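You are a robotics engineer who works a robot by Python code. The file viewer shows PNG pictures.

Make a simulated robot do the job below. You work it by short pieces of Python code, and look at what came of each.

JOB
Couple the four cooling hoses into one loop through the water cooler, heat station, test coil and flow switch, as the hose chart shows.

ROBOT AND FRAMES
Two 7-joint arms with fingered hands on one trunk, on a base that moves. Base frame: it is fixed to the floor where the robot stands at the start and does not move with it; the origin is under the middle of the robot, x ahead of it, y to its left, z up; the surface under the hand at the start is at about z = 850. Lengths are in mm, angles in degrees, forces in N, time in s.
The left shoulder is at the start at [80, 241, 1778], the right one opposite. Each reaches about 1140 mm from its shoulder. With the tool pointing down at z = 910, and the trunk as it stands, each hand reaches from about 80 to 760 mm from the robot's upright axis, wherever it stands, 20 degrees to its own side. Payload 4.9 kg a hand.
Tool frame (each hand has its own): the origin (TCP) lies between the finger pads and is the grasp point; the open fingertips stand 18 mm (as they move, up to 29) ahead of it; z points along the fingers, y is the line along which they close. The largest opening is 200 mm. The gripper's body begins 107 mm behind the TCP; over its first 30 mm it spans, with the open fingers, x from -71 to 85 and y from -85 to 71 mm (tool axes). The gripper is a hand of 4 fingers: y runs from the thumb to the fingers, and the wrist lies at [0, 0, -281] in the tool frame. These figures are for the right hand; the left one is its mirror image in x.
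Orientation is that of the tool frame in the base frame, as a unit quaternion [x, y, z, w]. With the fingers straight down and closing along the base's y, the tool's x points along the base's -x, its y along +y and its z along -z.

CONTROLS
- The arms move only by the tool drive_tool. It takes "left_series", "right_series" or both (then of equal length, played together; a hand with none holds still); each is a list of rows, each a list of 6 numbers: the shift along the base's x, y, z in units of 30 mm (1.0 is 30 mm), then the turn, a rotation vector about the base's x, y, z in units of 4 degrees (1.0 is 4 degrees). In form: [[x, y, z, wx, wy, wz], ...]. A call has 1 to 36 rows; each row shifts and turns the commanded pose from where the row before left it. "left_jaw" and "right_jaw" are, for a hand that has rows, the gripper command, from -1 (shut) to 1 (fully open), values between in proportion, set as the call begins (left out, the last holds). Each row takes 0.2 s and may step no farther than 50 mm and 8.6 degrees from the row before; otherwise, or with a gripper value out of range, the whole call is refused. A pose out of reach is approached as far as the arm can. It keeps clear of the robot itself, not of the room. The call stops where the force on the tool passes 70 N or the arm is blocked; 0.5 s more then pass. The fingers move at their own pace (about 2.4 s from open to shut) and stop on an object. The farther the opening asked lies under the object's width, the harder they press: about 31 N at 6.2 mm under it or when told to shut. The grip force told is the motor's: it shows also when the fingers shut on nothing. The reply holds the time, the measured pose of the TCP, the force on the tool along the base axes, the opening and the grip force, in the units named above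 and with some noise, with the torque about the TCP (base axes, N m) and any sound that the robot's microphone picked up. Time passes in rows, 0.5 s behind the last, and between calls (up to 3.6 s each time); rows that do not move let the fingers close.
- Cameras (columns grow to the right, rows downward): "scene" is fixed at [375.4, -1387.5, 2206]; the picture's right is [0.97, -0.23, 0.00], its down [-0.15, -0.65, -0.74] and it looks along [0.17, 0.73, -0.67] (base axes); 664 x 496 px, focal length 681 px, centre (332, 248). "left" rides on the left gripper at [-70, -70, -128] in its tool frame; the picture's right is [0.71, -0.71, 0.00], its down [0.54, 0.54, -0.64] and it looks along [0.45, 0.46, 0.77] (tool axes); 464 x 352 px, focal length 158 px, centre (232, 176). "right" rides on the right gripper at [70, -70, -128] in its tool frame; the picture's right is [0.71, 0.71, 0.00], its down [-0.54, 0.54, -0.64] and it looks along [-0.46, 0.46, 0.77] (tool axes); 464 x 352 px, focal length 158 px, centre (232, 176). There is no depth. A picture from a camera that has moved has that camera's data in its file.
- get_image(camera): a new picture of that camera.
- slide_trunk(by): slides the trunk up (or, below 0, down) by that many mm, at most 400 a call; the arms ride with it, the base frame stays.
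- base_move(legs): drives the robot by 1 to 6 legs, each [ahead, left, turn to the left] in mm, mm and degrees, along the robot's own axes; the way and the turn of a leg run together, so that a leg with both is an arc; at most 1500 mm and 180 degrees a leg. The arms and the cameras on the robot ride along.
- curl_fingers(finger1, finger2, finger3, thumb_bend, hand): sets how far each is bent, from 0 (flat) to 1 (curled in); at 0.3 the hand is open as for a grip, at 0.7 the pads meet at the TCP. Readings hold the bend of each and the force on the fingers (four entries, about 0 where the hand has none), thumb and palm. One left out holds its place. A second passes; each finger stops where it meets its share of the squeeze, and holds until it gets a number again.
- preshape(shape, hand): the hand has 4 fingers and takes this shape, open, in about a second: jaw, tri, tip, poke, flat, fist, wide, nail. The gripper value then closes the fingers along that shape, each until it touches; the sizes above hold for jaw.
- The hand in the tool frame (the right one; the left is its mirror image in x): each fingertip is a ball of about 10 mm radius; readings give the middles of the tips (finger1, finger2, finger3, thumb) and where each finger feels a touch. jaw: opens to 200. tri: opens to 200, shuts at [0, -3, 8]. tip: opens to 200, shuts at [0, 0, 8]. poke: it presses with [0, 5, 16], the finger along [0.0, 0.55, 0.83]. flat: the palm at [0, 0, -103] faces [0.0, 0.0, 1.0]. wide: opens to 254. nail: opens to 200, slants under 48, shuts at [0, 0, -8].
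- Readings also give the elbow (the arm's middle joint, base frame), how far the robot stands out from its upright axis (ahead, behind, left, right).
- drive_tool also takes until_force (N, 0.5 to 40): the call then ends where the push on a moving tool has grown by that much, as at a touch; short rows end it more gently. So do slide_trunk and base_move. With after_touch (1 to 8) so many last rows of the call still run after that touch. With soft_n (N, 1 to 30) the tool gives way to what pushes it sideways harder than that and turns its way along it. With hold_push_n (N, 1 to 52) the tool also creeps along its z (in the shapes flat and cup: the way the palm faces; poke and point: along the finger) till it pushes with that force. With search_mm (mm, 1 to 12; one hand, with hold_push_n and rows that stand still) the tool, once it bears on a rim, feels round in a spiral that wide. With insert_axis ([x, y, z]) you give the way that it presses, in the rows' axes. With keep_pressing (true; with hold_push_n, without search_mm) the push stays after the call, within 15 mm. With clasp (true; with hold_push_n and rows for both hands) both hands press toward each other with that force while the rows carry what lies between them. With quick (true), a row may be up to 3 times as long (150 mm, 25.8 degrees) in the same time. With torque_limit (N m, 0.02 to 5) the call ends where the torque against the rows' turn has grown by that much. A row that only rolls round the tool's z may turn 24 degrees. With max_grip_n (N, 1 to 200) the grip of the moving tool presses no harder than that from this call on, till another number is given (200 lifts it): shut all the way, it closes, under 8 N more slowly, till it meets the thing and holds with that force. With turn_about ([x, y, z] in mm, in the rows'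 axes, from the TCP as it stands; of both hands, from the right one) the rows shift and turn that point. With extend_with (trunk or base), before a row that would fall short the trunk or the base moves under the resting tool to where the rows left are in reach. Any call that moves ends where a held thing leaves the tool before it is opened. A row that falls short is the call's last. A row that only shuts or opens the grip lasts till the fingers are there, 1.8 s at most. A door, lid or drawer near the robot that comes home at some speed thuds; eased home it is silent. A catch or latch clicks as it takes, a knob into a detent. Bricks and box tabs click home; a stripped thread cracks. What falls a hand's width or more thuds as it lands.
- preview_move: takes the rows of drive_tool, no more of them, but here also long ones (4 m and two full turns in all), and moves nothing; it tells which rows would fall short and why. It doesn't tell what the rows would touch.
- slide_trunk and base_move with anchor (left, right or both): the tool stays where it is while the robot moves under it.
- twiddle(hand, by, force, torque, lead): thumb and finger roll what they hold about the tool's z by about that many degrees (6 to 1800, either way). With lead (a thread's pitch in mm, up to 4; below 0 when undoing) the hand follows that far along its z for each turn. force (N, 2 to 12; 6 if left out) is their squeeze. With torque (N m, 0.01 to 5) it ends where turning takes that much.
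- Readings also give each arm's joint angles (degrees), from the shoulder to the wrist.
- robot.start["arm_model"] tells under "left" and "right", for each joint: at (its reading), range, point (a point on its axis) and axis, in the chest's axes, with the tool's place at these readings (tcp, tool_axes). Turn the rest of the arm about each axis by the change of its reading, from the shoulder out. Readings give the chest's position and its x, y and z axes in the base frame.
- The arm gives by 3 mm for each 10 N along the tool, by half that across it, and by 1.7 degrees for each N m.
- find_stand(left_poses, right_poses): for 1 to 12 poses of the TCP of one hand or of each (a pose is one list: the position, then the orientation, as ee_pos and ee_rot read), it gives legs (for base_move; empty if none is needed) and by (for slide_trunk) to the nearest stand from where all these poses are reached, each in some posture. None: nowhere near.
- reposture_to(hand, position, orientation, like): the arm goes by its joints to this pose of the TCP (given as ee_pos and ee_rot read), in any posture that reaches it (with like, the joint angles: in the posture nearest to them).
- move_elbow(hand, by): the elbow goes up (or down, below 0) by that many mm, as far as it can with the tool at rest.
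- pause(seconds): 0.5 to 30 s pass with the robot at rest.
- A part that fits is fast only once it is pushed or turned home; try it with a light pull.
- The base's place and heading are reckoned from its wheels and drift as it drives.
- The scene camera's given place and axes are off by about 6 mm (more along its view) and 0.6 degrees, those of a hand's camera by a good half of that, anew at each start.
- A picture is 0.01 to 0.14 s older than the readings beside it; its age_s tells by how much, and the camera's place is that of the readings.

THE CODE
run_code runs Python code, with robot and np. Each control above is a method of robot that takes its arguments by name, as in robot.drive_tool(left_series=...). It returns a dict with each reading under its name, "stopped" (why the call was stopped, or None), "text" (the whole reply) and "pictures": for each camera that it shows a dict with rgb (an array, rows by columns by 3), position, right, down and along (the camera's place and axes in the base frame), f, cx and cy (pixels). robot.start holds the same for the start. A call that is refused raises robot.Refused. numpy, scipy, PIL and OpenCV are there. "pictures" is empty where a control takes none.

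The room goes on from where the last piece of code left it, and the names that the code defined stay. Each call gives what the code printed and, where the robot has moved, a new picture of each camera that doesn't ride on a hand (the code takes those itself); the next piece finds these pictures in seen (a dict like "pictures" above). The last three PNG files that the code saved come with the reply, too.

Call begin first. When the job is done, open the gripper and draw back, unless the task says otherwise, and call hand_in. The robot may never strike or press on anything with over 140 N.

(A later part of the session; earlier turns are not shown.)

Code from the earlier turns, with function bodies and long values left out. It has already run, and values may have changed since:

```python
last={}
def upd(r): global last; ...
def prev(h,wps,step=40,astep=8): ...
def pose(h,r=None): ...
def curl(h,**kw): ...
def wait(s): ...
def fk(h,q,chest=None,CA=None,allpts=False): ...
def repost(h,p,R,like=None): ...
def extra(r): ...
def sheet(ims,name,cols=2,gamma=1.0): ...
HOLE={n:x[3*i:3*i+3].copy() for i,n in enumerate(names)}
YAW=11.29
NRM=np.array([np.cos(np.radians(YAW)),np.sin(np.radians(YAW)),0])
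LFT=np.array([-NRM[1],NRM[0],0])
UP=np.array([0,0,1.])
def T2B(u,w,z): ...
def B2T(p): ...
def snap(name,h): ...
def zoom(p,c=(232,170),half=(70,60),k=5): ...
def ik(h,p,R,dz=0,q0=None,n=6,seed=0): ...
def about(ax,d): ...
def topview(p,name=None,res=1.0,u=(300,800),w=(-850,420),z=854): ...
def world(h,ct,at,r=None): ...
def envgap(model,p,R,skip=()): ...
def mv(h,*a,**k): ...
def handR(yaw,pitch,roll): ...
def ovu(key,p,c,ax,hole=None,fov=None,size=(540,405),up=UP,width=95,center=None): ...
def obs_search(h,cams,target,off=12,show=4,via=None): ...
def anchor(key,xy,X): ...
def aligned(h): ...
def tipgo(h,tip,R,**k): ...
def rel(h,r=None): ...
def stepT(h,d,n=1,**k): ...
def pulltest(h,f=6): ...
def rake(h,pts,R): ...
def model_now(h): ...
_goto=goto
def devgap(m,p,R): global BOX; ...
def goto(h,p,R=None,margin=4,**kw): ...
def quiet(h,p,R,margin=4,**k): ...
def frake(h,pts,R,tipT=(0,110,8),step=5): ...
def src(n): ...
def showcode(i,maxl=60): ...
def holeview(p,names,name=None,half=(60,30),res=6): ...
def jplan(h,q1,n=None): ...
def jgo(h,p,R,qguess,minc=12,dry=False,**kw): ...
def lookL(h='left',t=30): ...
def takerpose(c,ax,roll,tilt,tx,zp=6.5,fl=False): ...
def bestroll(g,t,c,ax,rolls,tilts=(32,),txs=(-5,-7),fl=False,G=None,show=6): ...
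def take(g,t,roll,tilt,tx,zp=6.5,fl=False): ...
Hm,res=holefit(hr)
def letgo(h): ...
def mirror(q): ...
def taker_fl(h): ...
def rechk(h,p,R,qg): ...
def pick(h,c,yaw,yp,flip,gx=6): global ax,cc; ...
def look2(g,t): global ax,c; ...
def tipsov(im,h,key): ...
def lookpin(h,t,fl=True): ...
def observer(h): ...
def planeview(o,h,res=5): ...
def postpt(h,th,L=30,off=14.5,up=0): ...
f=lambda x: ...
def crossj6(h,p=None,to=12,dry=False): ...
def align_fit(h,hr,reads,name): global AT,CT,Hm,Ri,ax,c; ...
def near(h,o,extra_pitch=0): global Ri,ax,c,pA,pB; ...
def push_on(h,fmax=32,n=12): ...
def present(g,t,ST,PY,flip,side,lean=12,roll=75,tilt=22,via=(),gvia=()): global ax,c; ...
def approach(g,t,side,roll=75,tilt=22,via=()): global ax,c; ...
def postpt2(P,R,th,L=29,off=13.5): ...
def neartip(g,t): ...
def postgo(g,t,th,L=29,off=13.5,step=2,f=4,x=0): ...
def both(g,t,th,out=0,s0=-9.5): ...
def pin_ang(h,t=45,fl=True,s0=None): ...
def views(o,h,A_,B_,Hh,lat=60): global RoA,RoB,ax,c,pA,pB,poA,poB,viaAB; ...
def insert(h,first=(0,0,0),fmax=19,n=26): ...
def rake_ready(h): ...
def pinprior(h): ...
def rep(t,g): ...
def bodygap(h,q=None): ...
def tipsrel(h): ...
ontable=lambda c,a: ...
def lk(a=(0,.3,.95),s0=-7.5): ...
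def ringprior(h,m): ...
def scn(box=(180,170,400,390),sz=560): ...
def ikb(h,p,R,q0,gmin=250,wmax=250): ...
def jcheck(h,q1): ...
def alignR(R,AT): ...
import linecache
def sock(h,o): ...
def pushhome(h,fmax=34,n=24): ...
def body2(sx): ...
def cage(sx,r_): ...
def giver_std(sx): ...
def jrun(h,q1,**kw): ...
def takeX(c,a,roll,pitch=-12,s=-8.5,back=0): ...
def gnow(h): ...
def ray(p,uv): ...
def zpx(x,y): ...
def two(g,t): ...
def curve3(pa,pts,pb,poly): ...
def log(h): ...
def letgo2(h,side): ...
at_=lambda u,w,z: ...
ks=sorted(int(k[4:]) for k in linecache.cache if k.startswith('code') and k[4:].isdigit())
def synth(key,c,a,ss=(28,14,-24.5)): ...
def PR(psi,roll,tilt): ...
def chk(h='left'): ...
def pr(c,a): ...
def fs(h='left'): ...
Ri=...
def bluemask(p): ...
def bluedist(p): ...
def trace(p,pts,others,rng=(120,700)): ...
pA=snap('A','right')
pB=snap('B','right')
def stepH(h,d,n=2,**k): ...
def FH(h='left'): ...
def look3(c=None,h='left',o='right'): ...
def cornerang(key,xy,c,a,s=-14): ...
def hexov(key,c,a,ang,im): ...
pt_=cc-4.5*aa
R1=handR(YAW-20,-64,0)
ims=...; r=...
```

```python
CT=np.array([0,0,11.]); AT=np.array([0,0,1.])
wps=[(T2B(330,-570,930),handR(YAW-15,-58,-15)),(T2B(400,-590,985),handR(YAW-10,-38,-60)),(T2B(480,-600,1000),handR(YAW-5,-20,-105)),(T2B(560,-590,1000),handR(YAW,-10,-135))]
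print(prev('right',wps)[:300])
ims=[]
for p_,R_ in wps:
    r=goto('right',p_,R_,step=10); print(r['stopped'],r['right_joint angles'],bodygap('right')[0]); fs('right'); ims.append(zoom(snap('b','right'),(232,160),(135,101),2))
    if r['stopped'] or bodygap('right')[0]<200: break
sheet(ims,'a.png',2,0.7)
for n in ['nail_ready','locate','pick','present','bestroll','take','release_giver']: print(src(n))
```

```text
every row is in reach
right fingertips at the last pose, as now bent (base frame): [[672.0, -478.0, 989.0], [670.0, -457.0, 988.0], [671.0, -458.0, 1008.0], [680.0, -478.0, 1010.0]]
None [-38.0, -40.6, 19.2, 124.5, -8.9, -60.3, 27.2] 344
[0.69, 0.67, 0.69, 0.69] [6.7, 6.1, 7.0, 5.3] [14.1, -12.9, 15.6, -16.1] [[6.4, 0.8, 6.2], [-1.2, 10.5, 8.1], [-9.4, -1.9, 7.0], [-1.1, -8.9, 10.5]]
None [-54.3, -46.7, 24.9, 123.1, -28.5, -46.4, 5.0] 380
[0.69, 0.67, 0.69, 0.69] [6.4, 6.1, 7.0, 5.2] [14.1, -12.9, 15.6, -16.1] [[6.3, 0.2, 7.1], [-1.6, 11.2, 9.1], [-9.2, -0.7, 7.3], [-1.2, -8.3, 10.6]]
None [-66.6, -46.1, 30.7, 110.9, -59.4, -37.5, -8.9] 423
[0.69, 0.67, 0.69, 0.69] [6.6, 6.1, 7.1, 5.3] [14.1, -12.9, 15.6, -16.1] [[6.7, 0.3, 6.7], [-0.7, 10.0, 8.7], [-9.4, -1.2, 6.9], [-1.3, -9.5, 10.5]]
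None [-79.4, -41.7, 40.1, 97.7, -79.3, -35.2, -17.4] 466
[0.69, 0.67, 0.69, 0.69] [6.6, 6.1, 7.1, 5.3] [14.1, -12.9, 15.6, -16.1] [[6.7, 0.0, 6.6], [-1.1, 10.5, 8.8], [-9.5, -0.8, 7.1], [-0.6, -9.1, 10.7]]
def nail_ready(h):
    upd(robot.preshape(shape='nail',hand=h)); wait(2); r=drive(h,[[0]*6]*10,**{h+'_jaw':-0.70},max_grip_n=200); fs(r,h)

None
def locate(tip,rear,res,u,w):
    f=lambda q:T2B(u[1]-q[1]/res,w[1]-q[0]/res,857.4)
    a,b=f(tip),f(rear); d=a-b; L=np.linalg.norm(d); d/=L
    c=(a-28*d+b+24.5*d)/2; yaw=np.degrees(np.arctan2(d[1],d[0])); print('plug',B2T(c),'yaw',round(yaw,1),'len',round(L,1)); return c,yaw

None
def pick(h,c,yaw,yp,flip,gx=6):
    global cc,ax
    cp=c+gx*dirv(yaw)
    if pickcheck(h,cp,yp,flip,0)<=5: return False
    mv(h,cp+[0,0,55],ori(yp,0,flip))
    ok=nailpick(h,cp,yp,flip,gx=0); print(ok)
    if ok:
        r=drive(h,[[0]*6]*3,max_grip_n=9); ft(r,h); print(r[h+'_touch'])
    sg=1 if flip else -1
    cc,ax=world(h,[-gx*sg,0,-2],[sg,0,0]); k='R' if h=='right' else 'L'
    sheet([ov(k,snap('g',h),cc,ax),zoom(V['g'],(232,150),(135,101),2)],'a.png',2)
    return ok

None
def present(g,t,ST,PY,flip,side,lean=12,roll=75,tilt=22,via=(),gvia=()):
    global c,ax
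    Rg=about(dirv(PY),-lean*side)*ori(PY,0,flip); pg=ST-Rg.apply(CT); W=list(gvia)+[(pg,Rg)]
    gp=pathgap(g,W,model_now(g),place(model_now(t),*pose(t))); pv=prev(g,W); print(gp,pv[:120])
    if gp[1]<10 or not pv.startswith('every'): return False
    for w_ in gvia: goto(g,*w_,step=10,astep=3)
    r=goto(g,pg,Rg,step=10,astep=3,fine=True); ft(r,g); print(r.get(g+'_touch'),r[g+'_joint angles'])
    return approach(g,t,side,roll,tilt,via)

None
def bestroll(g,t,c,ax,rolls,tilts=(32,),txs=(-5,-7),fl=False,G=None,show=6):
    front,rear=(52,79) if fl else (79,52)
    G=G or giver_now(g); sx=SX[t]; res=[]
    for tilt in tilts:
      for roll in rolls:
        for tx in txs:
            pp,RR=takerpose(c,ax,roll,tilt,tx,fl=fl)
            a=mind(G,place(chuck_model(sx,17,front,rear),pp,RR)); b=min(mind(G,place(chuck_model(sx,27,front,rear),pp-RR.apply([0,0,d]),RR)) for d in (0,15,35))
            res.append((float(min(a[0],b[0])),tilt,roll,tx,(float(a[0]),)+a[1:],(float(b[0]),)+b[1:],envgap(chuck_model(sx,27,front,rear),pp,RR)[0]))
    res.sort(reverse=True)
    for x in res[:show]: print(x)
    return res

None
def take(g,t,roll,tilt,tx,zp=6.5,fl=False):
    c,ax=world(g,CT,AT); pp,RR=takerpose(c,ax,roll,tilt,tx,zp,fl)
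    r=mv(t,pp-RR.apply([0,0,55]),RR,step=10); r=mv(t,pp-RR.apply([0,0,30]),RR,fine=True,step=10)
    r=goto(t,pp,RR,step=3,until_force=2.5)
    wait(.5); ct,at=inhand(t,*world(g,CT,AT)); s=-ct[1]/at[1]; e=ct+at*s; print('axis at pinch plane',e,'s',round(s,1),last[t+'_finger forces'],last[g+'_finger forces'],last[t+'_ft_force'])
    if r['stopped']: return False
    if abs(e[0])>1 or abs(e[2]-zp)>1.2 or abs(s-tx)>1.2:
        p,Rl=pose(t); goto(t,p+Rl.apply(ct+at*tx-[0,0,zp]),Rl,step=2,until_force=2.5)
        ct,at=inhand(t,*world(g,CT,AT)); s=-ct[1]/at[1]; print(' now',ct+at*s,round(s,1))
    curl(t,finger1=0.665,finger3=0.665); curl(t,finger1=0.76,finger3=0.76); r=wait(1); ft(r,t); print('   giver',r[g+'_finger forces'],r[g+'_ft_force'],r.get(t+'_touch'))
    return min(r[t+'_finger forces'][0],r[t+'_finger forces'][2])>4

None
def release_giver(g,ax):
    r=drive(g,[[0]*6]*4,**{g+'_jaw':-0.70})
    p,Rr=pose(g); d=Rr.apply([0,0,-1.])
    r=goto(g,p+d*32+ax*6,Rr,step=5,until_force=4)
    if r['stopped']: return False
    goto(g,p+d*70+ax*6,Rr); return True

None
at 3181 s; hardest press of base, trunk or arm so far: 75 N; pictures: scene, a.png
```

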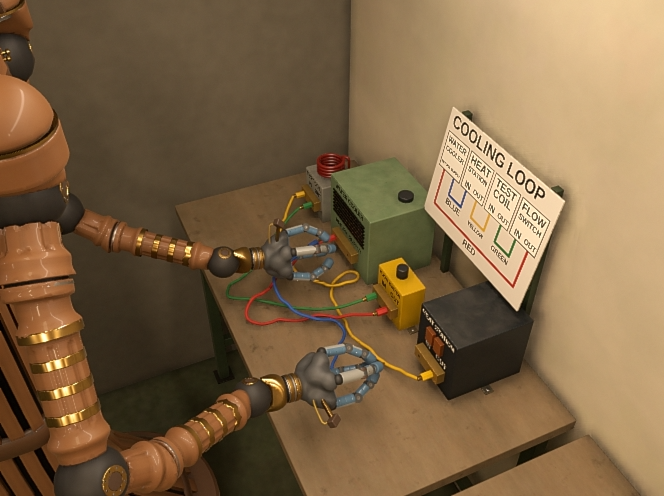

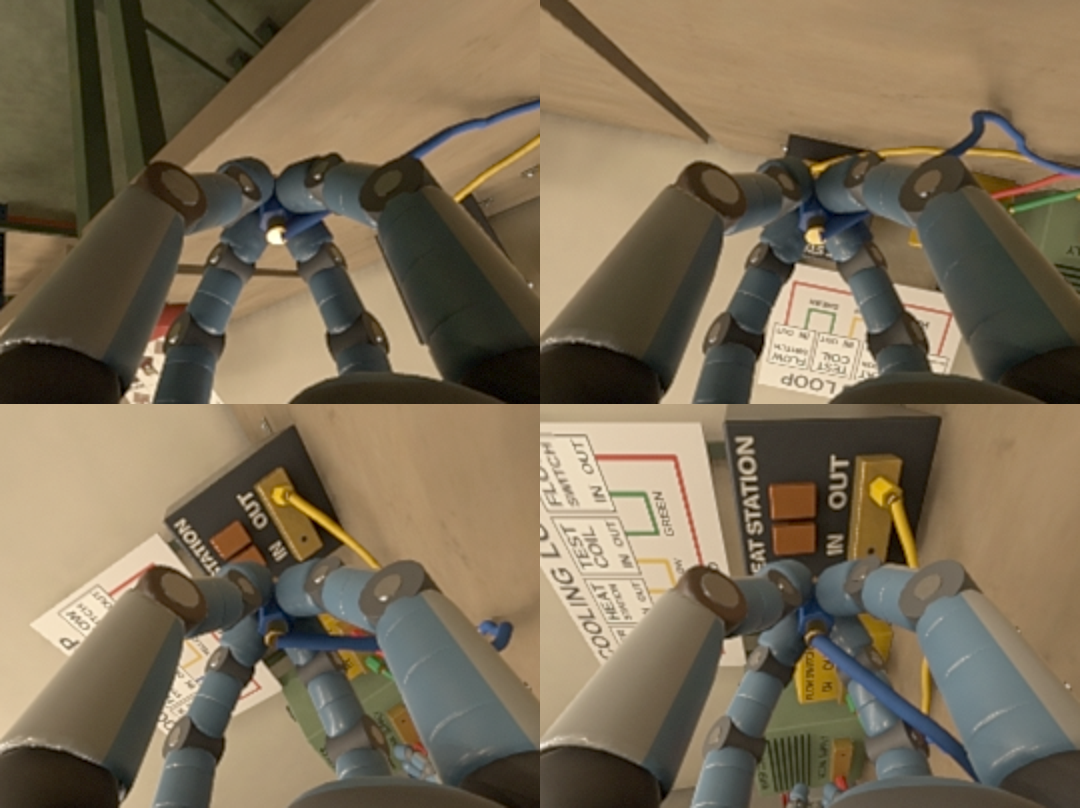

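```python
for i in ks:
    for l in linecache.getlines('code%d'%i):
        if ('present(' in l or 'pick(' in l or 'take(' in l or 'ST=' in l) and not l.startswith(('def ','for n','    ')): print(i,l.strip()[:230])
topview(snap('s','scene'),'t.png',res=1.0,u=(280,900),w=(-850,320)); sheet([snap('b','left')],'a.png',1,0.8)
```

```text
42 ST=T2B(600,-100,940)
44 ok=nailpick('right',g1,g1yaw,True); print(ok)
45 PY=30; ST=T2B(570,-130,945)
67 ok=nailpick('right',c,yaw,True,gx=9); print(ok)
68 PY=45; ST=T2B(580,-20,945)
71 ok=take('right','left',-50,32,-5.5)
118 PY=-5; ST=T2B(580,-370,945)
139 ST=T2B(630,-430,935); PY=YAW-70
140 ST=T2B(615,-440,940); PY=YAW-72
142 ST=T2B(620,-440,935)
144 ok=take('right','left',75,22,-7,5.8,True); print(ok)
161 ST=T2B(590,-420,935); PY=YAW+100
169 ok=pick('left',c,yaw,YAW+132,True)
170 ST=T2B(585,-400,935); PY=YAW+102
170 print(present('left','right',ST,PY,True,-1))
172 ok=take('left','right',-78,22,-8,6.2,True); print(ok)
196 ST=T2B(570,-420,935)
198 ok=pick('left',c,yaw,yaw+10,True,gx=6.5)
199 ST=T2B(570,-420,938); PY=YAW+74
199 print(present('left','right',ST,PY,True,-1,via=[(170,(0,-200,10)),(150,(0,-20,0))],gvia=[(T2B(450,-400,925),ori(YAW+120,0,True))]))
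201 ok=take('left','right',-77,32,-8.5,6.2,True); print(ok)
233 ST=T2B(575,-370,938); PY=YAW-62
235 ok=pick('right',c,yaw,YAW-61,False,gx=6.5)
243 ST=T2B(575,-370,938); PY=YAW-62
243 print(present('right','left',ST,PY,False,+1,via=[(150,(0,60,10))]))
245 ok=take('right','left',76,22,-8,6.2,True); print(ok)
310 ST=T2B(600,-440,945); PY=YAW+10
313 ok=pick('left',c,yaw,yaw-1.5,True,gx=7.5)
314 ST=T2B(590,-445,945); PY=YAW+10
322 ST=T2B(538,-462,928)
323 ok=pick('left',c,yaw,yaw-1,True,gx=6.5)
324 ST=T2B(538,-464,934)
at 3181 s; hardest press of base, trunk or arm so far: 75 N; pictures: t.png, a.png
```

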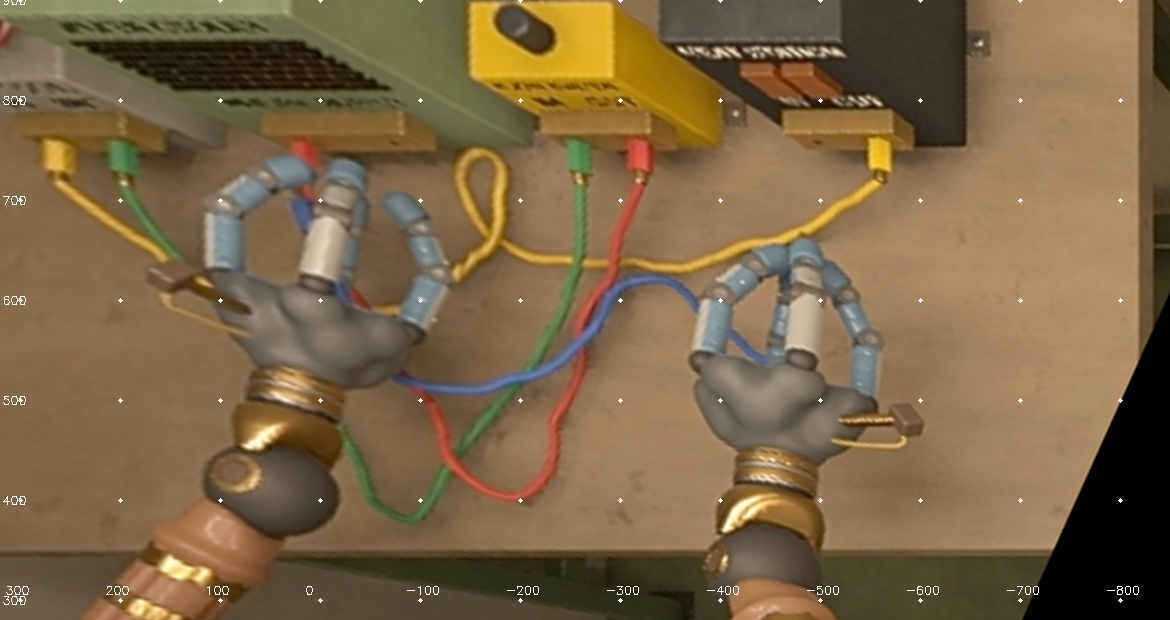

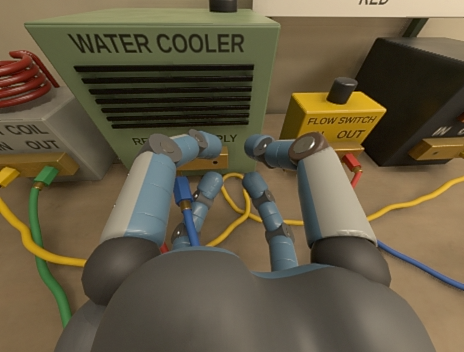

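```python
wps=[(T2B(590,-90,960),handR(YAW+15,-12,-135)),(T2B(530,0,940),handR(YAW+32,-15,-135)),(T2B(505,70,920),handR(YAW+45,-20,-135))]
print(prev('left',wps)[:300]); q=np.array(last['left_joint angles'])
for p_,R_ in wps:
    o=ikb('left',p_,R_,q); q=o[1]; print(o,bodygap('left',q)[0],envgap(model_now('left'),p_,R_))
ims=[]
for p_,R_ in wps[:2]:
    r=mv('left',p_,R_,step=8); print(r['stopped'],r['left_joint angles'],bodygap('left')[0]); fs('right'); ims.append(snap('b','left'))
    if bodygap('left')[0]<205: break
sheet(ims,'a.png',2,0.8)
```

```text
every row is in reach
left fingertips at the last pose, as now bent (base frame): [[472.0, 192.0, 936.0], [464.0, 180.0, 896.0], [499.0, 157.0, 897.0], [507.0, 168.0, 936.0]]
(0.0, array([-38.2, -11.6,  11.9,  87.3,  94.9,  41.1,  52.7])) 266 (63.3, 6, 11)
(0.0, array([-22. , -14.7,   0.5,  89.3,  97.7,  52.8,  53. ])) 250 (46.0, 6, 11)
(0.0, array([-15.8, -13.8,   0.2,  89.1, 105. ,  59.1,  50.5])) 250 (30.5, 7, 11)
None [-72.5, -15.4, 34.9, 87.3, 101.8, 51.3, 55.5] 309
[0.69, 0.67, 0.69, 0.69] [6.6, 6.0, 6.9, 5.4] [14.1, -12.9, 15.6, -16.1] [[6.9, -0.3, 6.9], [-1.3, 10.1, 9.1], [-8.6, -1.3, 6.7], [-1.0, -9.4, 11.3]]
None [-66.2, -18.3, 28.4, 89.8, 108.8, 67.1, 56.7] 308
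[0.69, 0.67, 0.69, 0.69] [6.7, 6.0, 7.1, 5.3] [14.1, -12.9, 15.6, -16.1] [[6.7, -0.1, 7.2], [-0.6, 9.3, 9.6], [-9.5, -0.8, 6.7], [-1.0, -9.0, 11.7]]
at 3190 s; hardest press of base, trunk or arm so far: 75 N; pictures: scene, a.png
```

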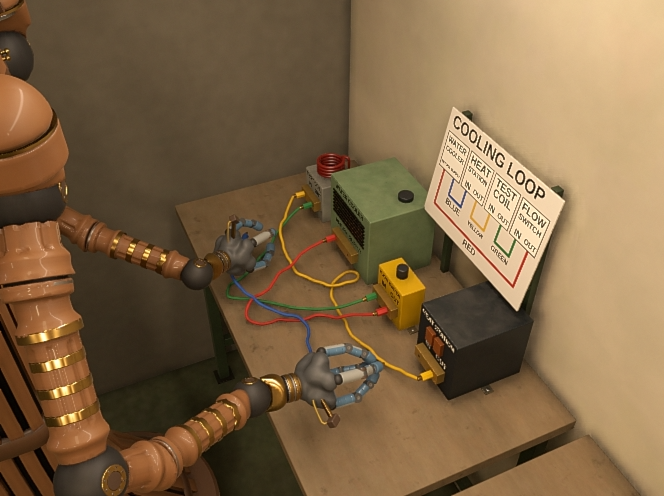

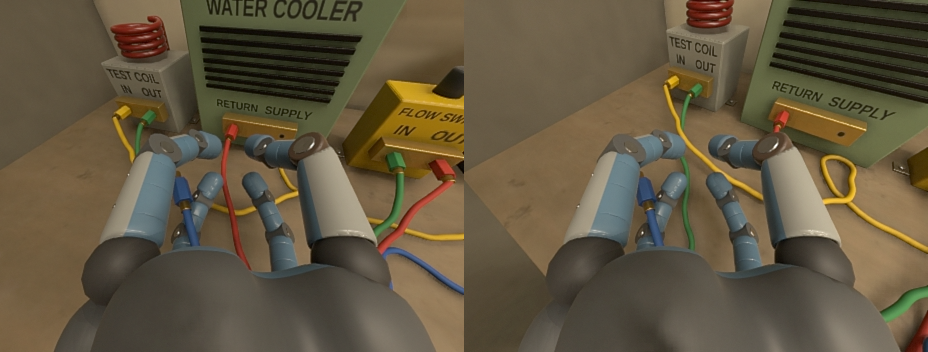

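```python
wps=[(T2B(505,75,915),handR(YAW+52,-22,-135)),(T2B(490,105,885),handR(YAW+62,-40,-140)),(T2B(490,115,880),handR(YAW+65,-58,-150))]
print(prev('left',wps)[:300]); q=np.array(last['left_joint angles'])
for p_,R_ in wps:
    o=ikb('left',p_,R_,q); q=o[1]; print(o,bodygap('left',q)[0],envgap(model_now('left'),p_,R_))
ims=[]
for p_,R_ in wps:
    if envgap(model_now('left'),p_,R_)[0]<4: print('low'); break
    r=mv('left',p_,R_,step=8); print(r['stopped'],r['left_joint angles'],bodygap('left')[0]); fs('right'); ims.append(snap('b','left'))
    if bodygap('left')[0]<205: break
sheet(ims,'a.png',2,0.8)
```

```text
every row is in reach
left fingertips at the last pose, as now bent (base frame): [[438.0, 232.0, 881.0], [440.0, 195.0, 859.0], [481.0, 195.0, 865.0], [480.0, 231.0, 887.0]]
(0.0, array([-16.6, -10.2,   0.1,  86.3, 108.5,  66.4,  51. ])) 250 (26.3, 8, 11)
(0.0, array([-10.9,  -7.8,   2.5,  90.5, 130.4,  71.5,  43.7])) 250 (1.3, 8, 11)
(0.0, array([  4.3,  -4.7,  -2.4,  94.8, 150.6,  77. ,  37.8])) 250 (-1.6, 8, 11)
None [-59.7, -13.2, 31.4, 86.9, 116.4, 76.4, 55.3] 302
[0.69, 0.67, 0.69, 0.69] [6.7, 6.0, 7.1, 5.3] [14.1, -12.9, 15.6, -16.1] [[7.3, 0.0, 7.1], [-1.0, 10.5, 9.3], [-9.8, -1.2, 6.9], [-1.9, -9.7, 11.1]]
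low
at 3193 s; hardest press of base, trunk or arm so far: 75 N; pictures: scene, a.png
```

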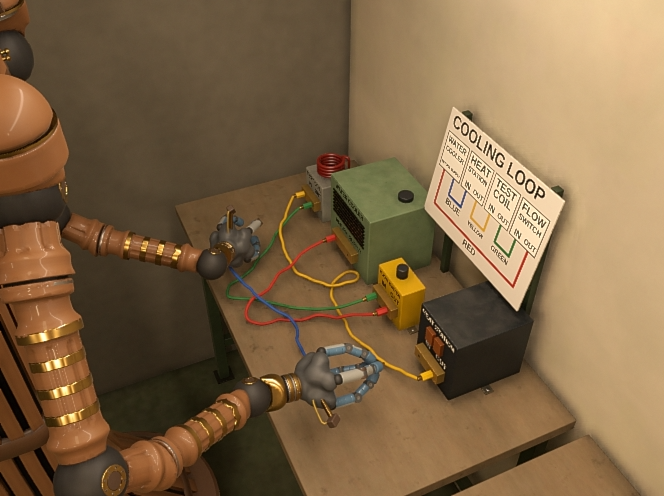

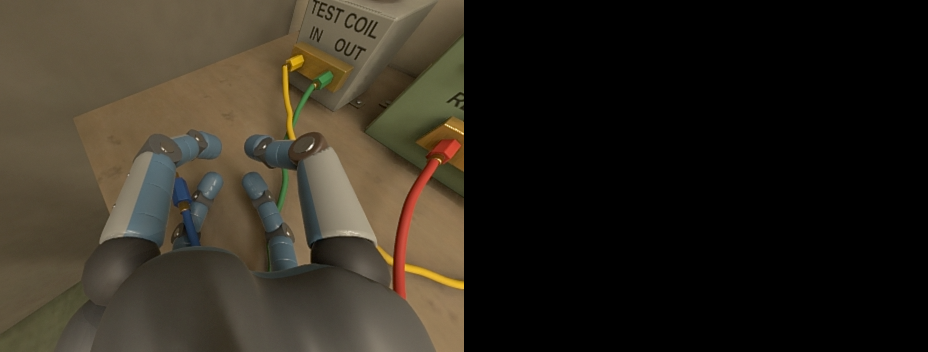

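```python
wps=[(T2B(492,100,897),handR(YAW+58,-40,-135)),(T2B(490,105,892),handR(YAW+60,-58,-135))]
ims=[]
for p_,R_ in wps:
    print(envgap(model_now('left'),p_,R_))
    r=mv('left',p_,R_,step=6); print(r['stopped'],r['left_joint angles'],bodygap('left')[0]); fs('right'); ims.append(snap('b','left'))
    if bodygap('left')[0]<205: break
sheet(ims,'a.png',2,0.8)
```

```text
(14.6, 8, 11)
None [-55.3, -13.6, 36.0, 94.9, 137.4, 77.2, 42.4] 313
[0.69, 0.67, 0.69, 0.69] [6.7, 6.0, 7.2, 5.3] [13.9, -12.9, 15.6, -16.1] [[7.0, 0.4, 7.4], [-0.4, 10.0, 9.2], [-8.6, -1.0, 7.5], [-1.5, -8.7, 11.4]]
(13.0, 8, 11)
None [-49.3, -9.8, 42.7, 99.2, 156.7, 80.8, 25.9] 299
[0.69, 0.67, 0.69, 0.69] [6.7, 6.0, 7.2, 5.4] [13.6, -12.9, 15.6, -16.1] [[6.9, 0.1, 6.5], [-1.2, 10.4, 9.9], [-8.0, -1.2, 6.7], [-1.0, -8.1, 10.8]]
at 3198 s; hardest press of base, trunk or arm so far: 75 N; pictures: scene, a.png
```

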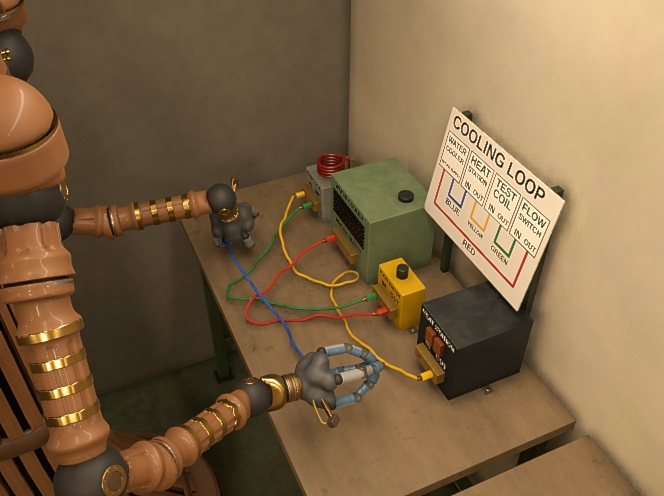

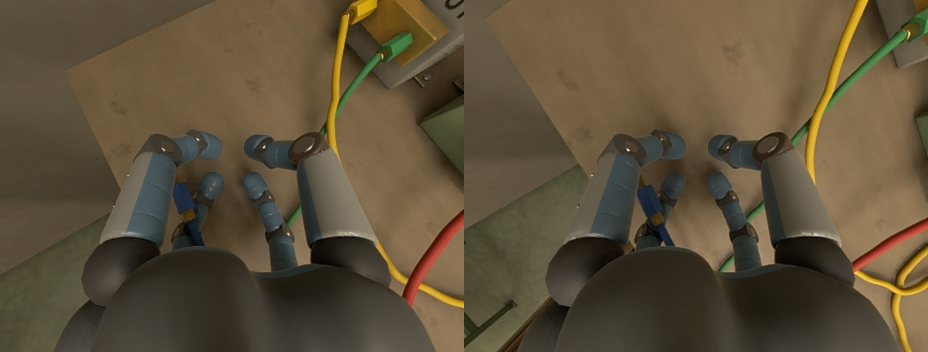

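```python
R_=handR(YAW+50,-82,-135); p_=T2B(500,100,882); print(envgap(model_now('left'),p_,R_),prev('left',[(p_,R_)])[:200])
r=mv('left',p_,R_,step=6); print(r['stopped'],r['left_joint angles'],bodygap('left')[0]); ims=[snap('b','left')]
curl('left',finger2=0.52,finger3=0.58); wait(1); ims.append(snap('b','left')); fs(); fs('right')
sheet(ims,'a.png',2,0.8)
```

```text
(10.1, 8, 11) left hand would fall short: row 1 (row 1: joint 1, 5 at its end (1 is at the shoulder); short by 2.0 mm and 3.0 degrees; another posture of the arm reaches the last pose; with extend_with the robot lo
  goto err [-2.55  0.05  1.6 ] 3.5 ['left hand out of reach, approached as far as the arm can: row 3 (row 3: joint 1, 5 at its end (1 is at the shoulder); short by 3.0 mm and 3.0 degrees)', "left joints allow a turn about the tool's z of: [150.0, -190.0]", 'hardest press of base, trunk or arm so far: 75 N', 'stops so far: 5, the hardest at 89 N']
None [105.7, -10.2, -84.6, 96.2, 164.0, 85.5, -14.3] 222
[0.62, 0.52, 0.57, 0.62] [0.0, 0.0, 0.0, 0.0] [-30.1, 41.6, 53.9, -29.2] None
[0.69, 0.68, 0.69, 0.68] [6.9, 6.5, 7.7, 4.4] [13.6, -13.2, 14.0, -17.6] [[6.7, -1.3, 7.2], [-0.9, 8.2, 7.7], [-9.0, -2.0, 6.7], [-0.8, -10.2, 9.5]]
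at 3208 s; hardest press of base, trunk or arm so far: 75 N; pictures: scene, a.png
```

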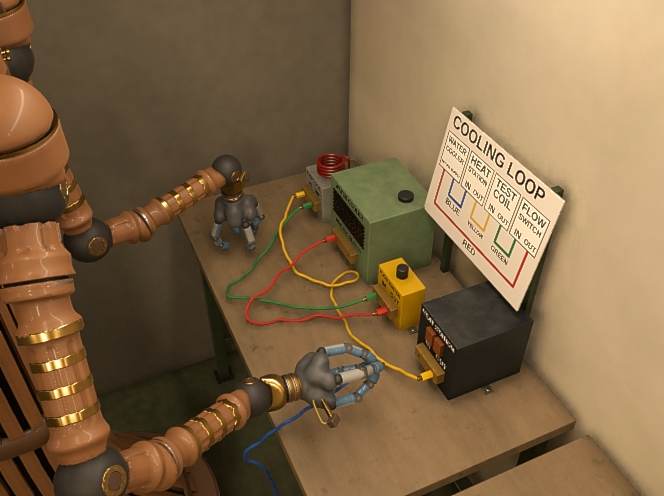

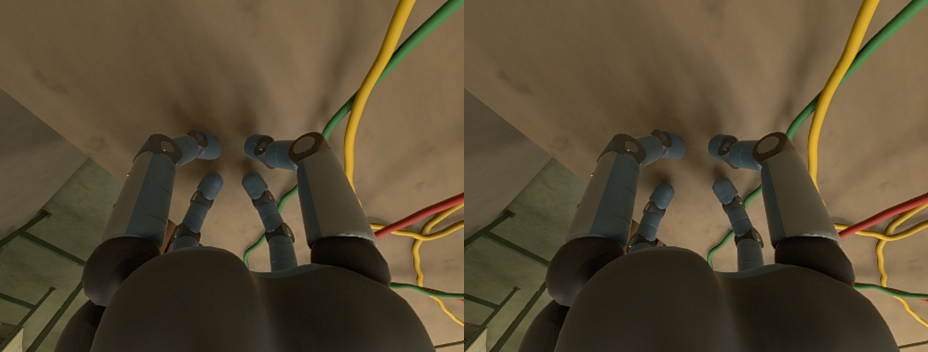

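```python
Hh=HOLE['heatIN']+T2B(2.3,-10.6,0.9); R2=handR(YAW,-10,-135); pp=Hh-NRM*78+UP*16
print(prev('right',[(pp,R2)])[:100],envgap(model_now('right'),pp,R2))
r=mv('right',pp,R2,step=8,until_force=4); print(r['stopped'],r['right_joint angles'],bodygap('right')[0],B2T(r['right_ft_force'])); fs('right')
P,R=pose('left'); r=_goto('left',P+UP*110-LFT*40,R,step=15); print(r['stopped'],r['left_joint angles'],bodygap('left')[0],B2T(r['left_elbow']))
curl('left',finger1=.6,finger2=.6,finger3=.6,thumb_bend=.6); fs('right')
Rn=handR(YAW-35,-55,-135); pn=T2B(520,-150,1060)
for o in ik('left',pn,Rn,n=8)[:6]: print(o[:4],bodygap('left',o[2])[0])
```

```text
every row is in reach
right fingertips at the last pose, as now bent (base frame): [[756.0, -417.0,  (33.5, 6, 11)
None [-92.8, -24.8, 60.2, 75.4, -97.3, -27.0, -6.6] 426 [-1.18  0.74  0.1 ]
[0.69, 0.68, 0.69, 0.68] [7.0, 6.7, 7.7, 4.5] [13.6, -13.2, 14.0, -17.6] [[7.0, -0.5, 7.4], [-0.4, 8.9, 7.9], [-9.1, -2.2, 7.2], [-0.6, -10.4, 10.1]]
None [105.5, -16.1, -87.1, 110.3, 157.5, 98.7, -17.5] 197 [  80.88 -128.11 1175.8 ]
[0.69, 0.68, 0.69, 0.68] [7.0, 6.6, 7.7, 4.5] [13.6, -13.2, 14.0, -17.6] [[7.6, -2.0, 6.2], [-0.9, 9.7, 7.8], [-8.6, -1.9, 7.2], [-1.1, -9.6, 10.1]]
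(0.0, 26.0, array([ 10.,  -7., -13., 121.,  16., -84., 107.]), array([  -4.,  -32., 1156.])) 235
(0.0, 26.0, array([  4.,  -7.,  -8., 121.,  16., -84., 107.]), array([  -3.,  -27., 1156.])) 239
(0.0, 26.0, array([ 28.,  -8., -30., 121.,  15., -85., 104.]), array([  -5.,  -51., 1157.])) 216
(0.0, 24.0, array([-70.,  66., 123., 121., -17., -83.,  33.]), array([ 169., -391., 1405.])) 273
(0.0, 22.0, array([  85.,   34., -114.,  121.,   27.,  -69.,  143.]), array([  75.,  206., 1224.])) 451
(0.0, 5.0, array([ -65.,  -13.,   53.,  121., -159.,   80.,  -60.]), array([  11.,   60., 1163.])) 329
at 3220 s; hardest press of base, trunk or arm so far: 75 N; pictures: scene
```

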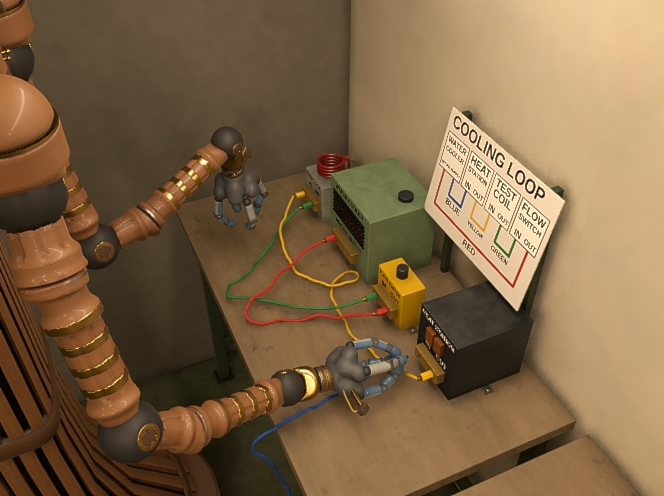

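```python
q0=np.array(last['left_joint angles']); P,R=pose('left')
e,qa=ikb('left',P,R,np.array([-30,-10,30,110,160,95,20.]),gmin=290); print(e,qa); jcheck('left',qa)
e,qn=ikb('left',pn,Rn,np.array([-20,-7,10,121,16,-84,107.]),gmin=280); print(e,qn); jcheck('left',qn)
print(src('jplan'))
```

```text
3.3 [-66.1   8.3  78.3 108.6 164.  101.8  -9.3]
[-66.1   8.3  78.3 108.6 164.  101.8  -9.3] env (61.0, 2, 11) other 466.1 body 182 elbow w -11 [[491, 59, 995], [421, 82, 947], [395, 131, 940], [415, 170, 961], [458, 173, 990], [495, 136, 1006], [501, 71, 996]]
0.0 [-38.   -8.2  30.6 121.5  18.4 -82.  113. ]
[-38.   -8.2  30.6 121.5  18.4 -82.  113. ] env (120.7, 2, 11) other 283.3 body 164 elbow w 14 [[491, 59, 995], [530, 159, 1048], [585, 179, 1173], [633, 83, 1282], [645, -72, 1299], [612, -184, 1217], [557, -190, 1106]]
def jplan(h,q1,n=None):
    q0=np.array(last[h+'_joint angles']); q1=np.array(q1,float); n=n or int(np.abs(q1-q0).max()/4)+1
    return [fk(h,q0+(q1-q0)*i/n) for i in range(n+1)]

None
at 3220 s; hardest press of base, trunk or arm so far: 75 N; pictures: none, as the robot has not moved
```

```python
def segscore(h,qa,qb,n=9):
    m=model_now(h); Q=[qa+(qb-qa)*s for s in np.linspace(0,1,n)]; ps=[fk(h,q) for q in Q]
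    bg=[bodygap(h,q)[0] for q in Q]; eg=min(envgap(m,a,A)[0] for a,A in ps[::2]); ew=max(B2T(fk(h,q,allpts=True)[3])[1] for q in Q)
    a,b=ps[0][0],ps[-1][0]; d=(b-a)/max(np.linalg.norm(b-a),1); dev=max(np.linalg.norm((p-a)-np.clip((p-a)@d,0,np.linalg.norm(b-a))*d) for p,_ in ps); sink=min(a[2],b[2])-min(p[2] for p,_ in ps)
    return min(bg[1:]),round(eg),round(ew),round(dev),round(sink)
for j2 in (-5,5,15):
  for j4 in (100,112):
    qm=np.array([45,j2,-40,j4,110,30,25.]); print(qm,np.round(B2T(fk('left',qm)[0])),segscore('left',q0,qm),segscore('left',qm,qn))
```

```text
[ 45.  -5. -40. 100. 110.  30.  25.] [ 675.  128. 1132.] (185, 63, -45, 91, 9) (231, 63, 14, 200, 0)
[ 45.  -5. -40. 112. 110.  30.  25.] [ 664.  135. 1270.] (185, 121, -45, 97, 0) (231, 138, 14, 212, 0)
[ 45.   5. -40. 100. 110.  30.  25.] [ 728.  179. 1241.] (195, 90, 9, 122, 8) (256, 113, 14, 229, 0)
[ 45.   5. -40. 112. 110.  30.  25.] [ 700.  169. 1376.] (195, 121, 9, 128, 0) (256, 134, 14, 229, 0)
[ 45.  15. -40. 100. 110.  30.  25.] [ 767.  215. 1361.] (201, 91, 61, 155, 6) (260, 116, 61, 248, 0)
[ 45.  15. -40. 112. 110.  30.  25.] [ 722.  190. 1489.] (201, 100, 61, 161, 0) (260, 139, 61, 239, 0)
at 3220 s; hardest press of base, trunk or arm so far: 75 N; pictures: none, as the robot has not moved
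```

```python
qs=[np.array([45,8,-40,102,110,30,25.]),np.array([-5,2,5,110,55,-35,70.]),qn]
qq=q0
for q in qs: print(np.round(B2T(fk('left',q)[0])),segscore('left',qq,q)); qq=q
for q in qs:
    sc=segscore('left',np.array(last['left_joint angles']),q)
    if sc[0]<190 or sc[1]<40: print('skip',sc); break
    r=repost('left',*fk('left',q),like=q); print(bodygap('left')[0],extra(r)[-2:]); fs('right')
    if r['stopped']: break
```

```text
[ 738.  189. 1299.] (197, 106, 25, 132, 5)
[ 710. -171. 1277.] (271, 132, 25, 87, 0)
[ 520. -150. 1061.] (261, 108, 14, 53, 0)
None [686.5, 330.7, 1298.7] [43.2, 7.1, -37.9, 103.1, 109.8, 29.8, 24.2] [90.5, 39.7, 1165.5]
320 ['hardest press of base, trunk or arm so far: 75 N', 'stops so far: 5, the hardest at 89 N']
[0.69, 0.68, 0.69, 0.68] [6.9, 6.8, 7.7, 4.5] [13.6, -13.2, 14.0, -17.6] [[6.7, -1.0, 7.6], [-0.5, 9.7, 7.2], [-9.3, -1.6, 7.2], [-0.8, -10.8, 10.4]]
None [728.6, -29.0, 1277.1] [5.4, 1.2, -6.0, 111.3, 53.8, -34.5, 71.4] [63.6, -9.8, 1158.9]
269 ['hardest press of base, trunk or arm so far: 75 N', 'stops so far: 5, the hardest at 89 N']
[0.69, 0.68, 0.69, 0.68] [6.9, 6.6, 7.6, 4.6] [13.6, -13.2, 14.0, -17.6] [[6.4, -0.6, 7.2], [-1.2, 9.1, 7.5], [-9.5, -2.4, 7.0], [-1.1, -10.0, 9.9]]
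None [538.6, -48.0, 1060.4] [-33.9, -8.5, 26.1, 122.3, 17.6, -82.0, 113.2] [-4.5, 14.5, 1157.7]
276 ['hardest press of base, trunk or arm so far: 75 N', 'stops so far: 5, the hardest at 89 N']
[0.69, 0.68, 0.69, 0.68] [6.9, 6.6, 7.8, 4.6] [13.6, -13.2, 14.0, -17.6] [[7.0, -0.8, 6.8], [-1.2, 8.5, 7.6], [-9.9, -1.8, 7.3], [-1.1, -9.6, 8.9]]
at 3235 s; hardest press of base, trunk or arm so far: 75 N; pictures: scene
```

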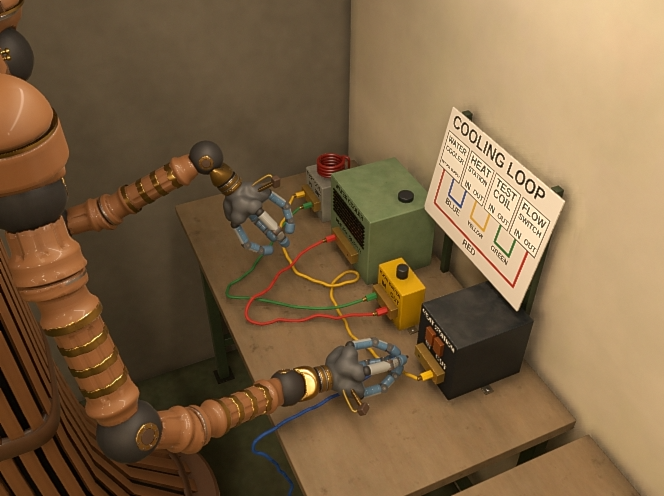

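```python
r=upd(robot.base_move(legs=[[0,-170,0]],anchor='right')); print(r['stopped'],B2T(r['chest position']),B2T(r['right_ee_pos']),r['right_joint angles'],bodygap('right')[0]); fs('right')
c,ax=world('right',CT,AT); tg=c+ax*30
A=obs_search('left',[tg-NRM*70+LFT*190+UP*150,tg-NRM*90+LFT*230+UP*150],tg)
B=obs_search('left',[tg-NRM*80+LFT*50+UP*265,tg-NRM*100+LFT*80+UP*290],tg)
```

```text
None [ -74.22 -427.44 1605.2 ] [ 654.43 -545.68  926.5 ] [-98.2, -6.8, 68.6, 71.9, -101.7, -27.3, -19.3] 300
[0.69, 0.68, 0.69, 0.69] [7.0, 6.6, 7.7, 4.1] [13.6, -13.2, 13.1, -17.7] [[6.4, -0.9, 6.8], [-0.9, 9.2, 9.2], [-9.2, -1.9, 7.1], [-0.9, -11.2, 12.4]]
962 (True, array([ 624.79, -355.91, 1069.26]), 150, 31.8, 26.5) [ 631.56 -435.81  928.71]
958 (True, array([ 604.79, -315.91, 1069.26]), 150, 35.4, 53.3) [ 616.83 -407.89  936.68]
954 (True, array([ 604.79, -315.91, 1069.26]), 120, 48.7, 35.0) [ 592.41 -428.63  953.83]
946 (True, array([ 624.79, -355.91, 1069.26]), 180, 17.6, 47.6) [ 665.29 -422.32  927.37]
992 (True, array([ 594.79, -465.91, 1209.26]), 120, 113.9, 17.4) [ 583.07 -473.96 1048.07]
978 (True, array([ 594.79, -465.91, 1209.26]), 150, 94.2, 49.6) [ 607.46 -447.02 1049.05]
976 (True, array([ 614.79, -495.91, 1184.26]), 150, 68.9, 28.8) [ 622.59 -463.92 1025.83]
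962 (True, array([ 594.79, -465.91, 1209.26]), 90, 129.2, 17.4) [ 574.14 -508.59 1054.55]
at 3243 s; hardest press of base, trunk or arm so far: 75 N; pictures: scene
```

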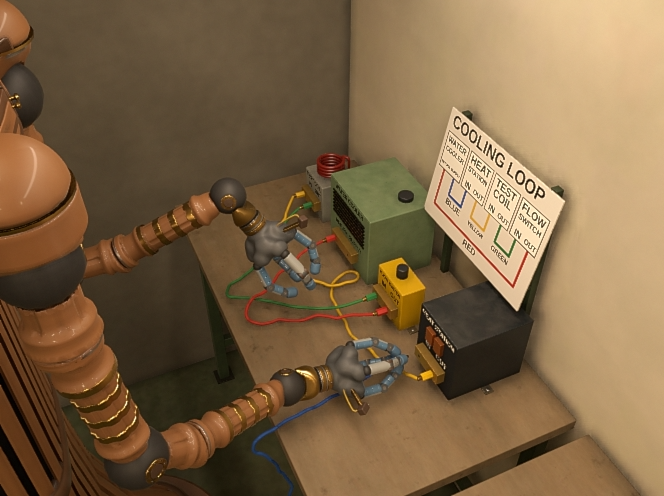

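```python
print(views('left','right',A[1],B[1],Hh,lat=40)); print(last['left_joint angles'],bodygap('left')[0])
```

```text
((35.4, 6, 11), 49.1) every row is in reach
left fingertips at the last pose, as now bent (base frame): [[718.0, -321.0, 1060.0], [692.0, -291.0, 1031.0], [657.0, -325.0, 1
  goto err [ 1.84 -2.09  1.47] 0.3 ["left joints allow a turn about the tool's z of: [330.0, -70.0]", 'hardest press of base, trunk or arm so far: 75 N', 'stops so far: 5, the hardest at 89 N']
  bend [0.69, 0.68, 0.69, 0.69] tips [[13.6, -0.4, 6.7], [-0.6, 13.1, 9.4], [-13.2, -1.7, 7.3], [-0.3, -17.7, 10.9]] F [7.0, 6.6, 7.8, 0.0, 4.1, 0.0] ft [-0.6, -0.3, -0.9] z 926.4
True
[-34.7, 8.1, 21.8, 103.8, 14.7, -80.6, 91.6] 255
at 3256 s; hardest press of base, trunk or arm so far: 75 N; pictures: scene, a.png
```

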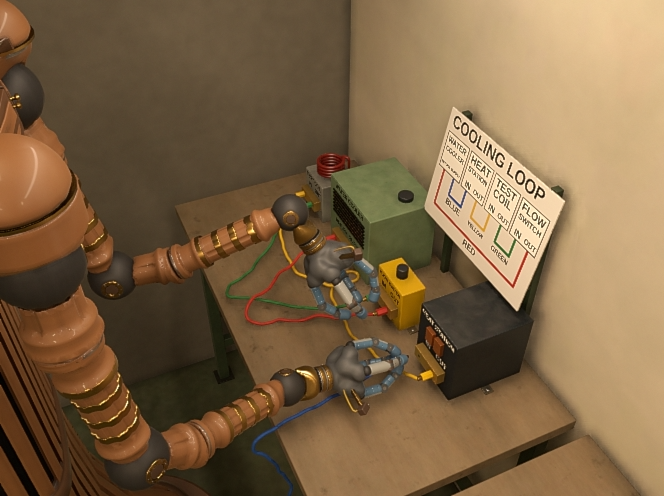

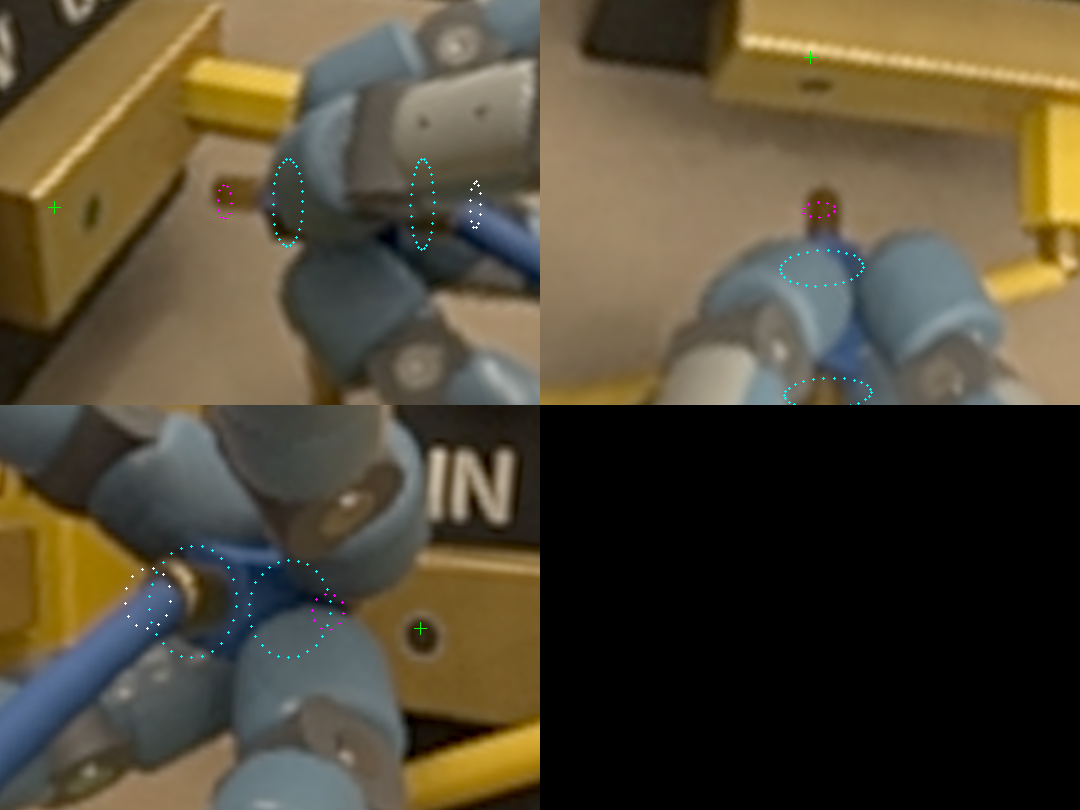

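```python
align_fit('right',{'A':(93,212),'B':(276,85),'L':(422,231)},{'A':[(28,214,192),(14,268,196),(-24.5,455,216)],'B':[(28,282,190),(14,284,243),(-14,288,372)],'L':[(-24.5,170,192),(-14,210,193)]},'heatIN')
tipsrel('right')
```

```text
hole [ -4.44 -13.29  -0.01] [array([-0.5, -0.2]), array([0.5, 0.2]), array([-0.7,  0.3])]
fit [ 763.96 -404.39  924.49] [ 0.98  0.14 -0.14] res [ 0.   0.6  0.1 -0.8  2.1 -0.2  0.4  0.5 -0.3 -0.4 -1.6  0.2  0.5 -0.5  0.4  0.5  0.6  0.1  0.   0.1  0.1]
tip-hole [-28.17   1.54  11.22] axis [ 0.99 -0.05 -0.14]
[-0.3  -0.86 15.46] [ 0.   -0.06  1.  ]
z axis [ 1.    0.04 -0.04] (4.7, 15, 11) (4.7, 15, 11)
(np.float64(71.9), 2, 16)
  s -8.7 r 13.9;  s -6.9 r 13.6;  s -8.2 r 12.9;  s -3.6 r 17.1;
at 3256 s; hardest press of base, trunk or arm so far: 75 N; pictures: a.png
```

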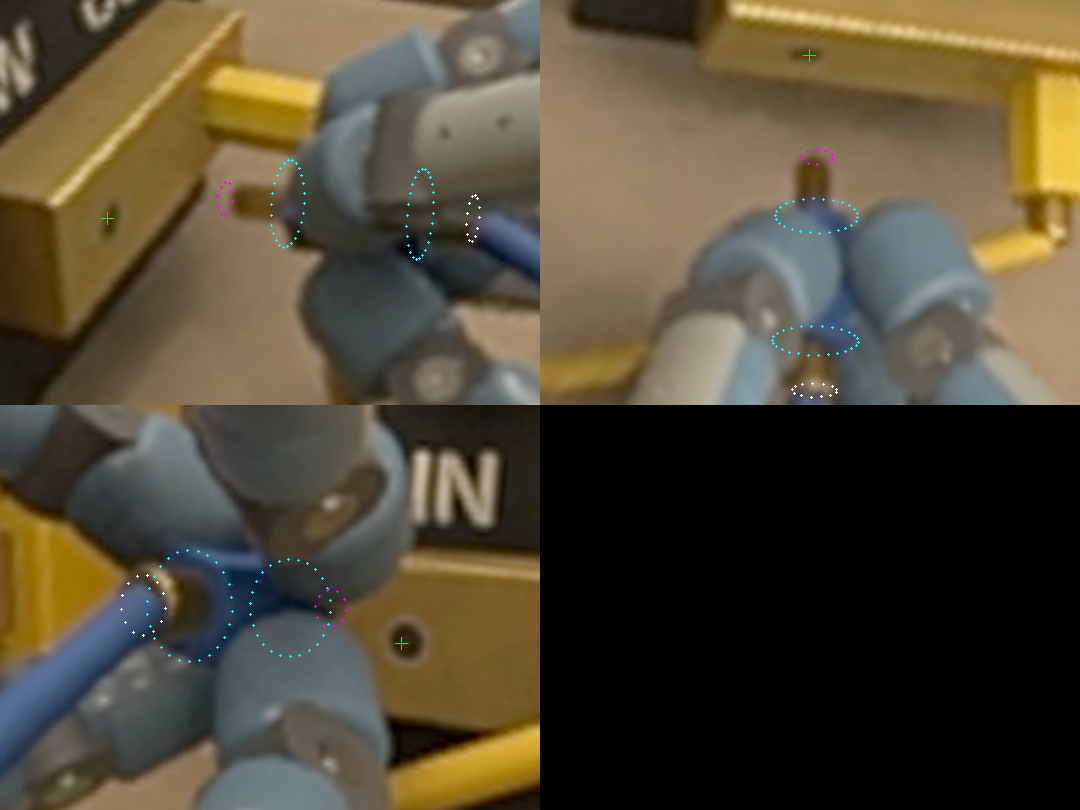

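```python
curl('right',finger2=0.697,thumb_bend=0.70); wait(.5); fs('right')
Ri=about(LFT,1.2)*Ri
r=tipgo('right',Hm-NRM*26+UP*3,Ri,step=4,astep=1.5,until_force=4); fs('right'); log('right')
near('right','left',0.0); fs('right')
```

```text
[0.7, 0.65, 0.7, 0.7] [5.3, 5.5, 6.9, 0.1] [12.0, -12.9, 19.6, -12.7] [[6.2, -1.4, 6.6], [-1.3, 14.7, 10.9], [-9.4, -1.8, 9.8], None]
[0.7, 0.65, 0.7, 0.7] [5.4, 5.5, 7.1, 0.1] [12.0, -12.9, 19.6, -12.7] [[5.4, -0.9, 7.1], [-2.3, 14.5, 11.3], [-9.1, -2.6, 10.8], None]
[-24.02  -0.62   2.08] F [-0.33 -0.14 -0.3 ] [5.4, 5.5, 7.1, 0.0, 0.1, 0.0] []
  bend [0.7, 0.65, 0.7, 0.7] tips [[11.2, -0.1, 5.5], [1.0, 19.6, 12.5], [-12.6, -4.0, 7.4], [0.5, -12.7, 10.0]] F [5.7, 5.6, 6.9, 0.0, 0.0, 0.0] ft [-1.0, 0.3, -0.9] z 910.4
[-5.13  0.89  0.98] [ 1.    0.01 -0.02]
[0.7, 0.65, 0.7, 0.7] [5.6, 5.5, 7.0, 0.0] [11.2, -12.6, 19.6, -12.7] [[6.1, -1.1, 6.8], [-2.2, 14.3, 11.2], [-9.4, -2.1, 9.7], None]
at 3271 s; hardest press of base, trunk or arm so far: 75 N; pictures: scene, a.png
```

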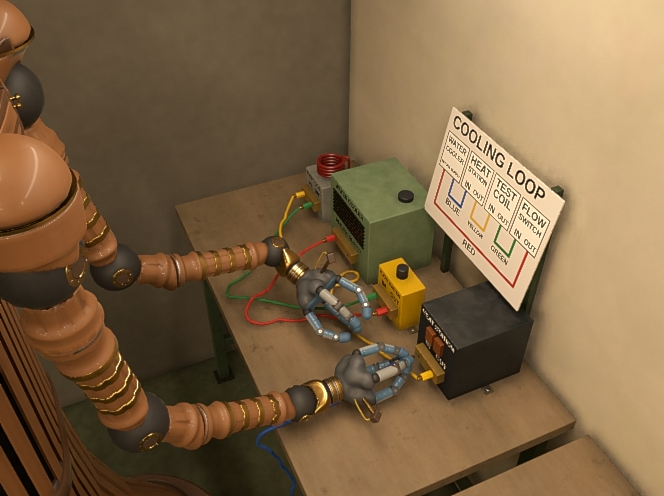

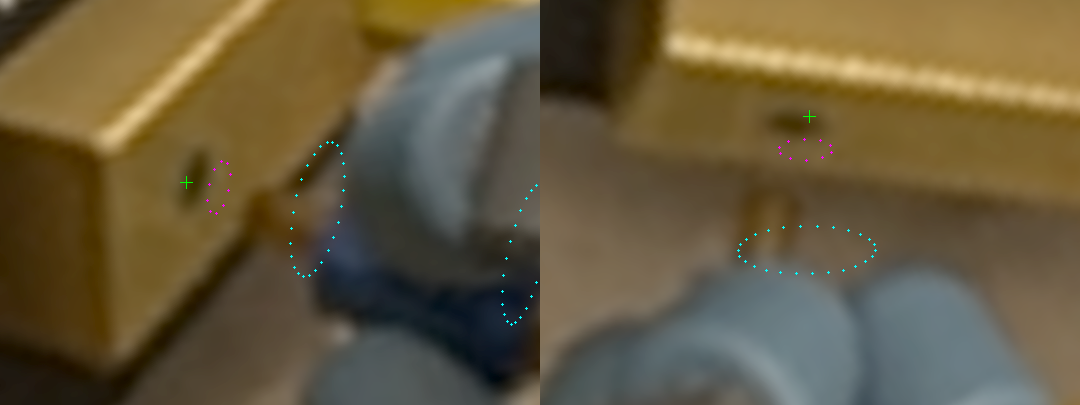

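```python
sheet([ovu('A',pA,c,ax,Hm,width=100,center=Hm-NRM*28),ovu('B',pB,c,ax,Hm,up=NRM,width=110,center=Hm-NRM*28),ovu('L',snap('b','right'),c,ax,Hm,center=c+ax*8)],'a.png',2,0.8)
```

```text
at 3271 s; hardest press of base, trunk or arm so far: 75 N; pictures: a.png
```

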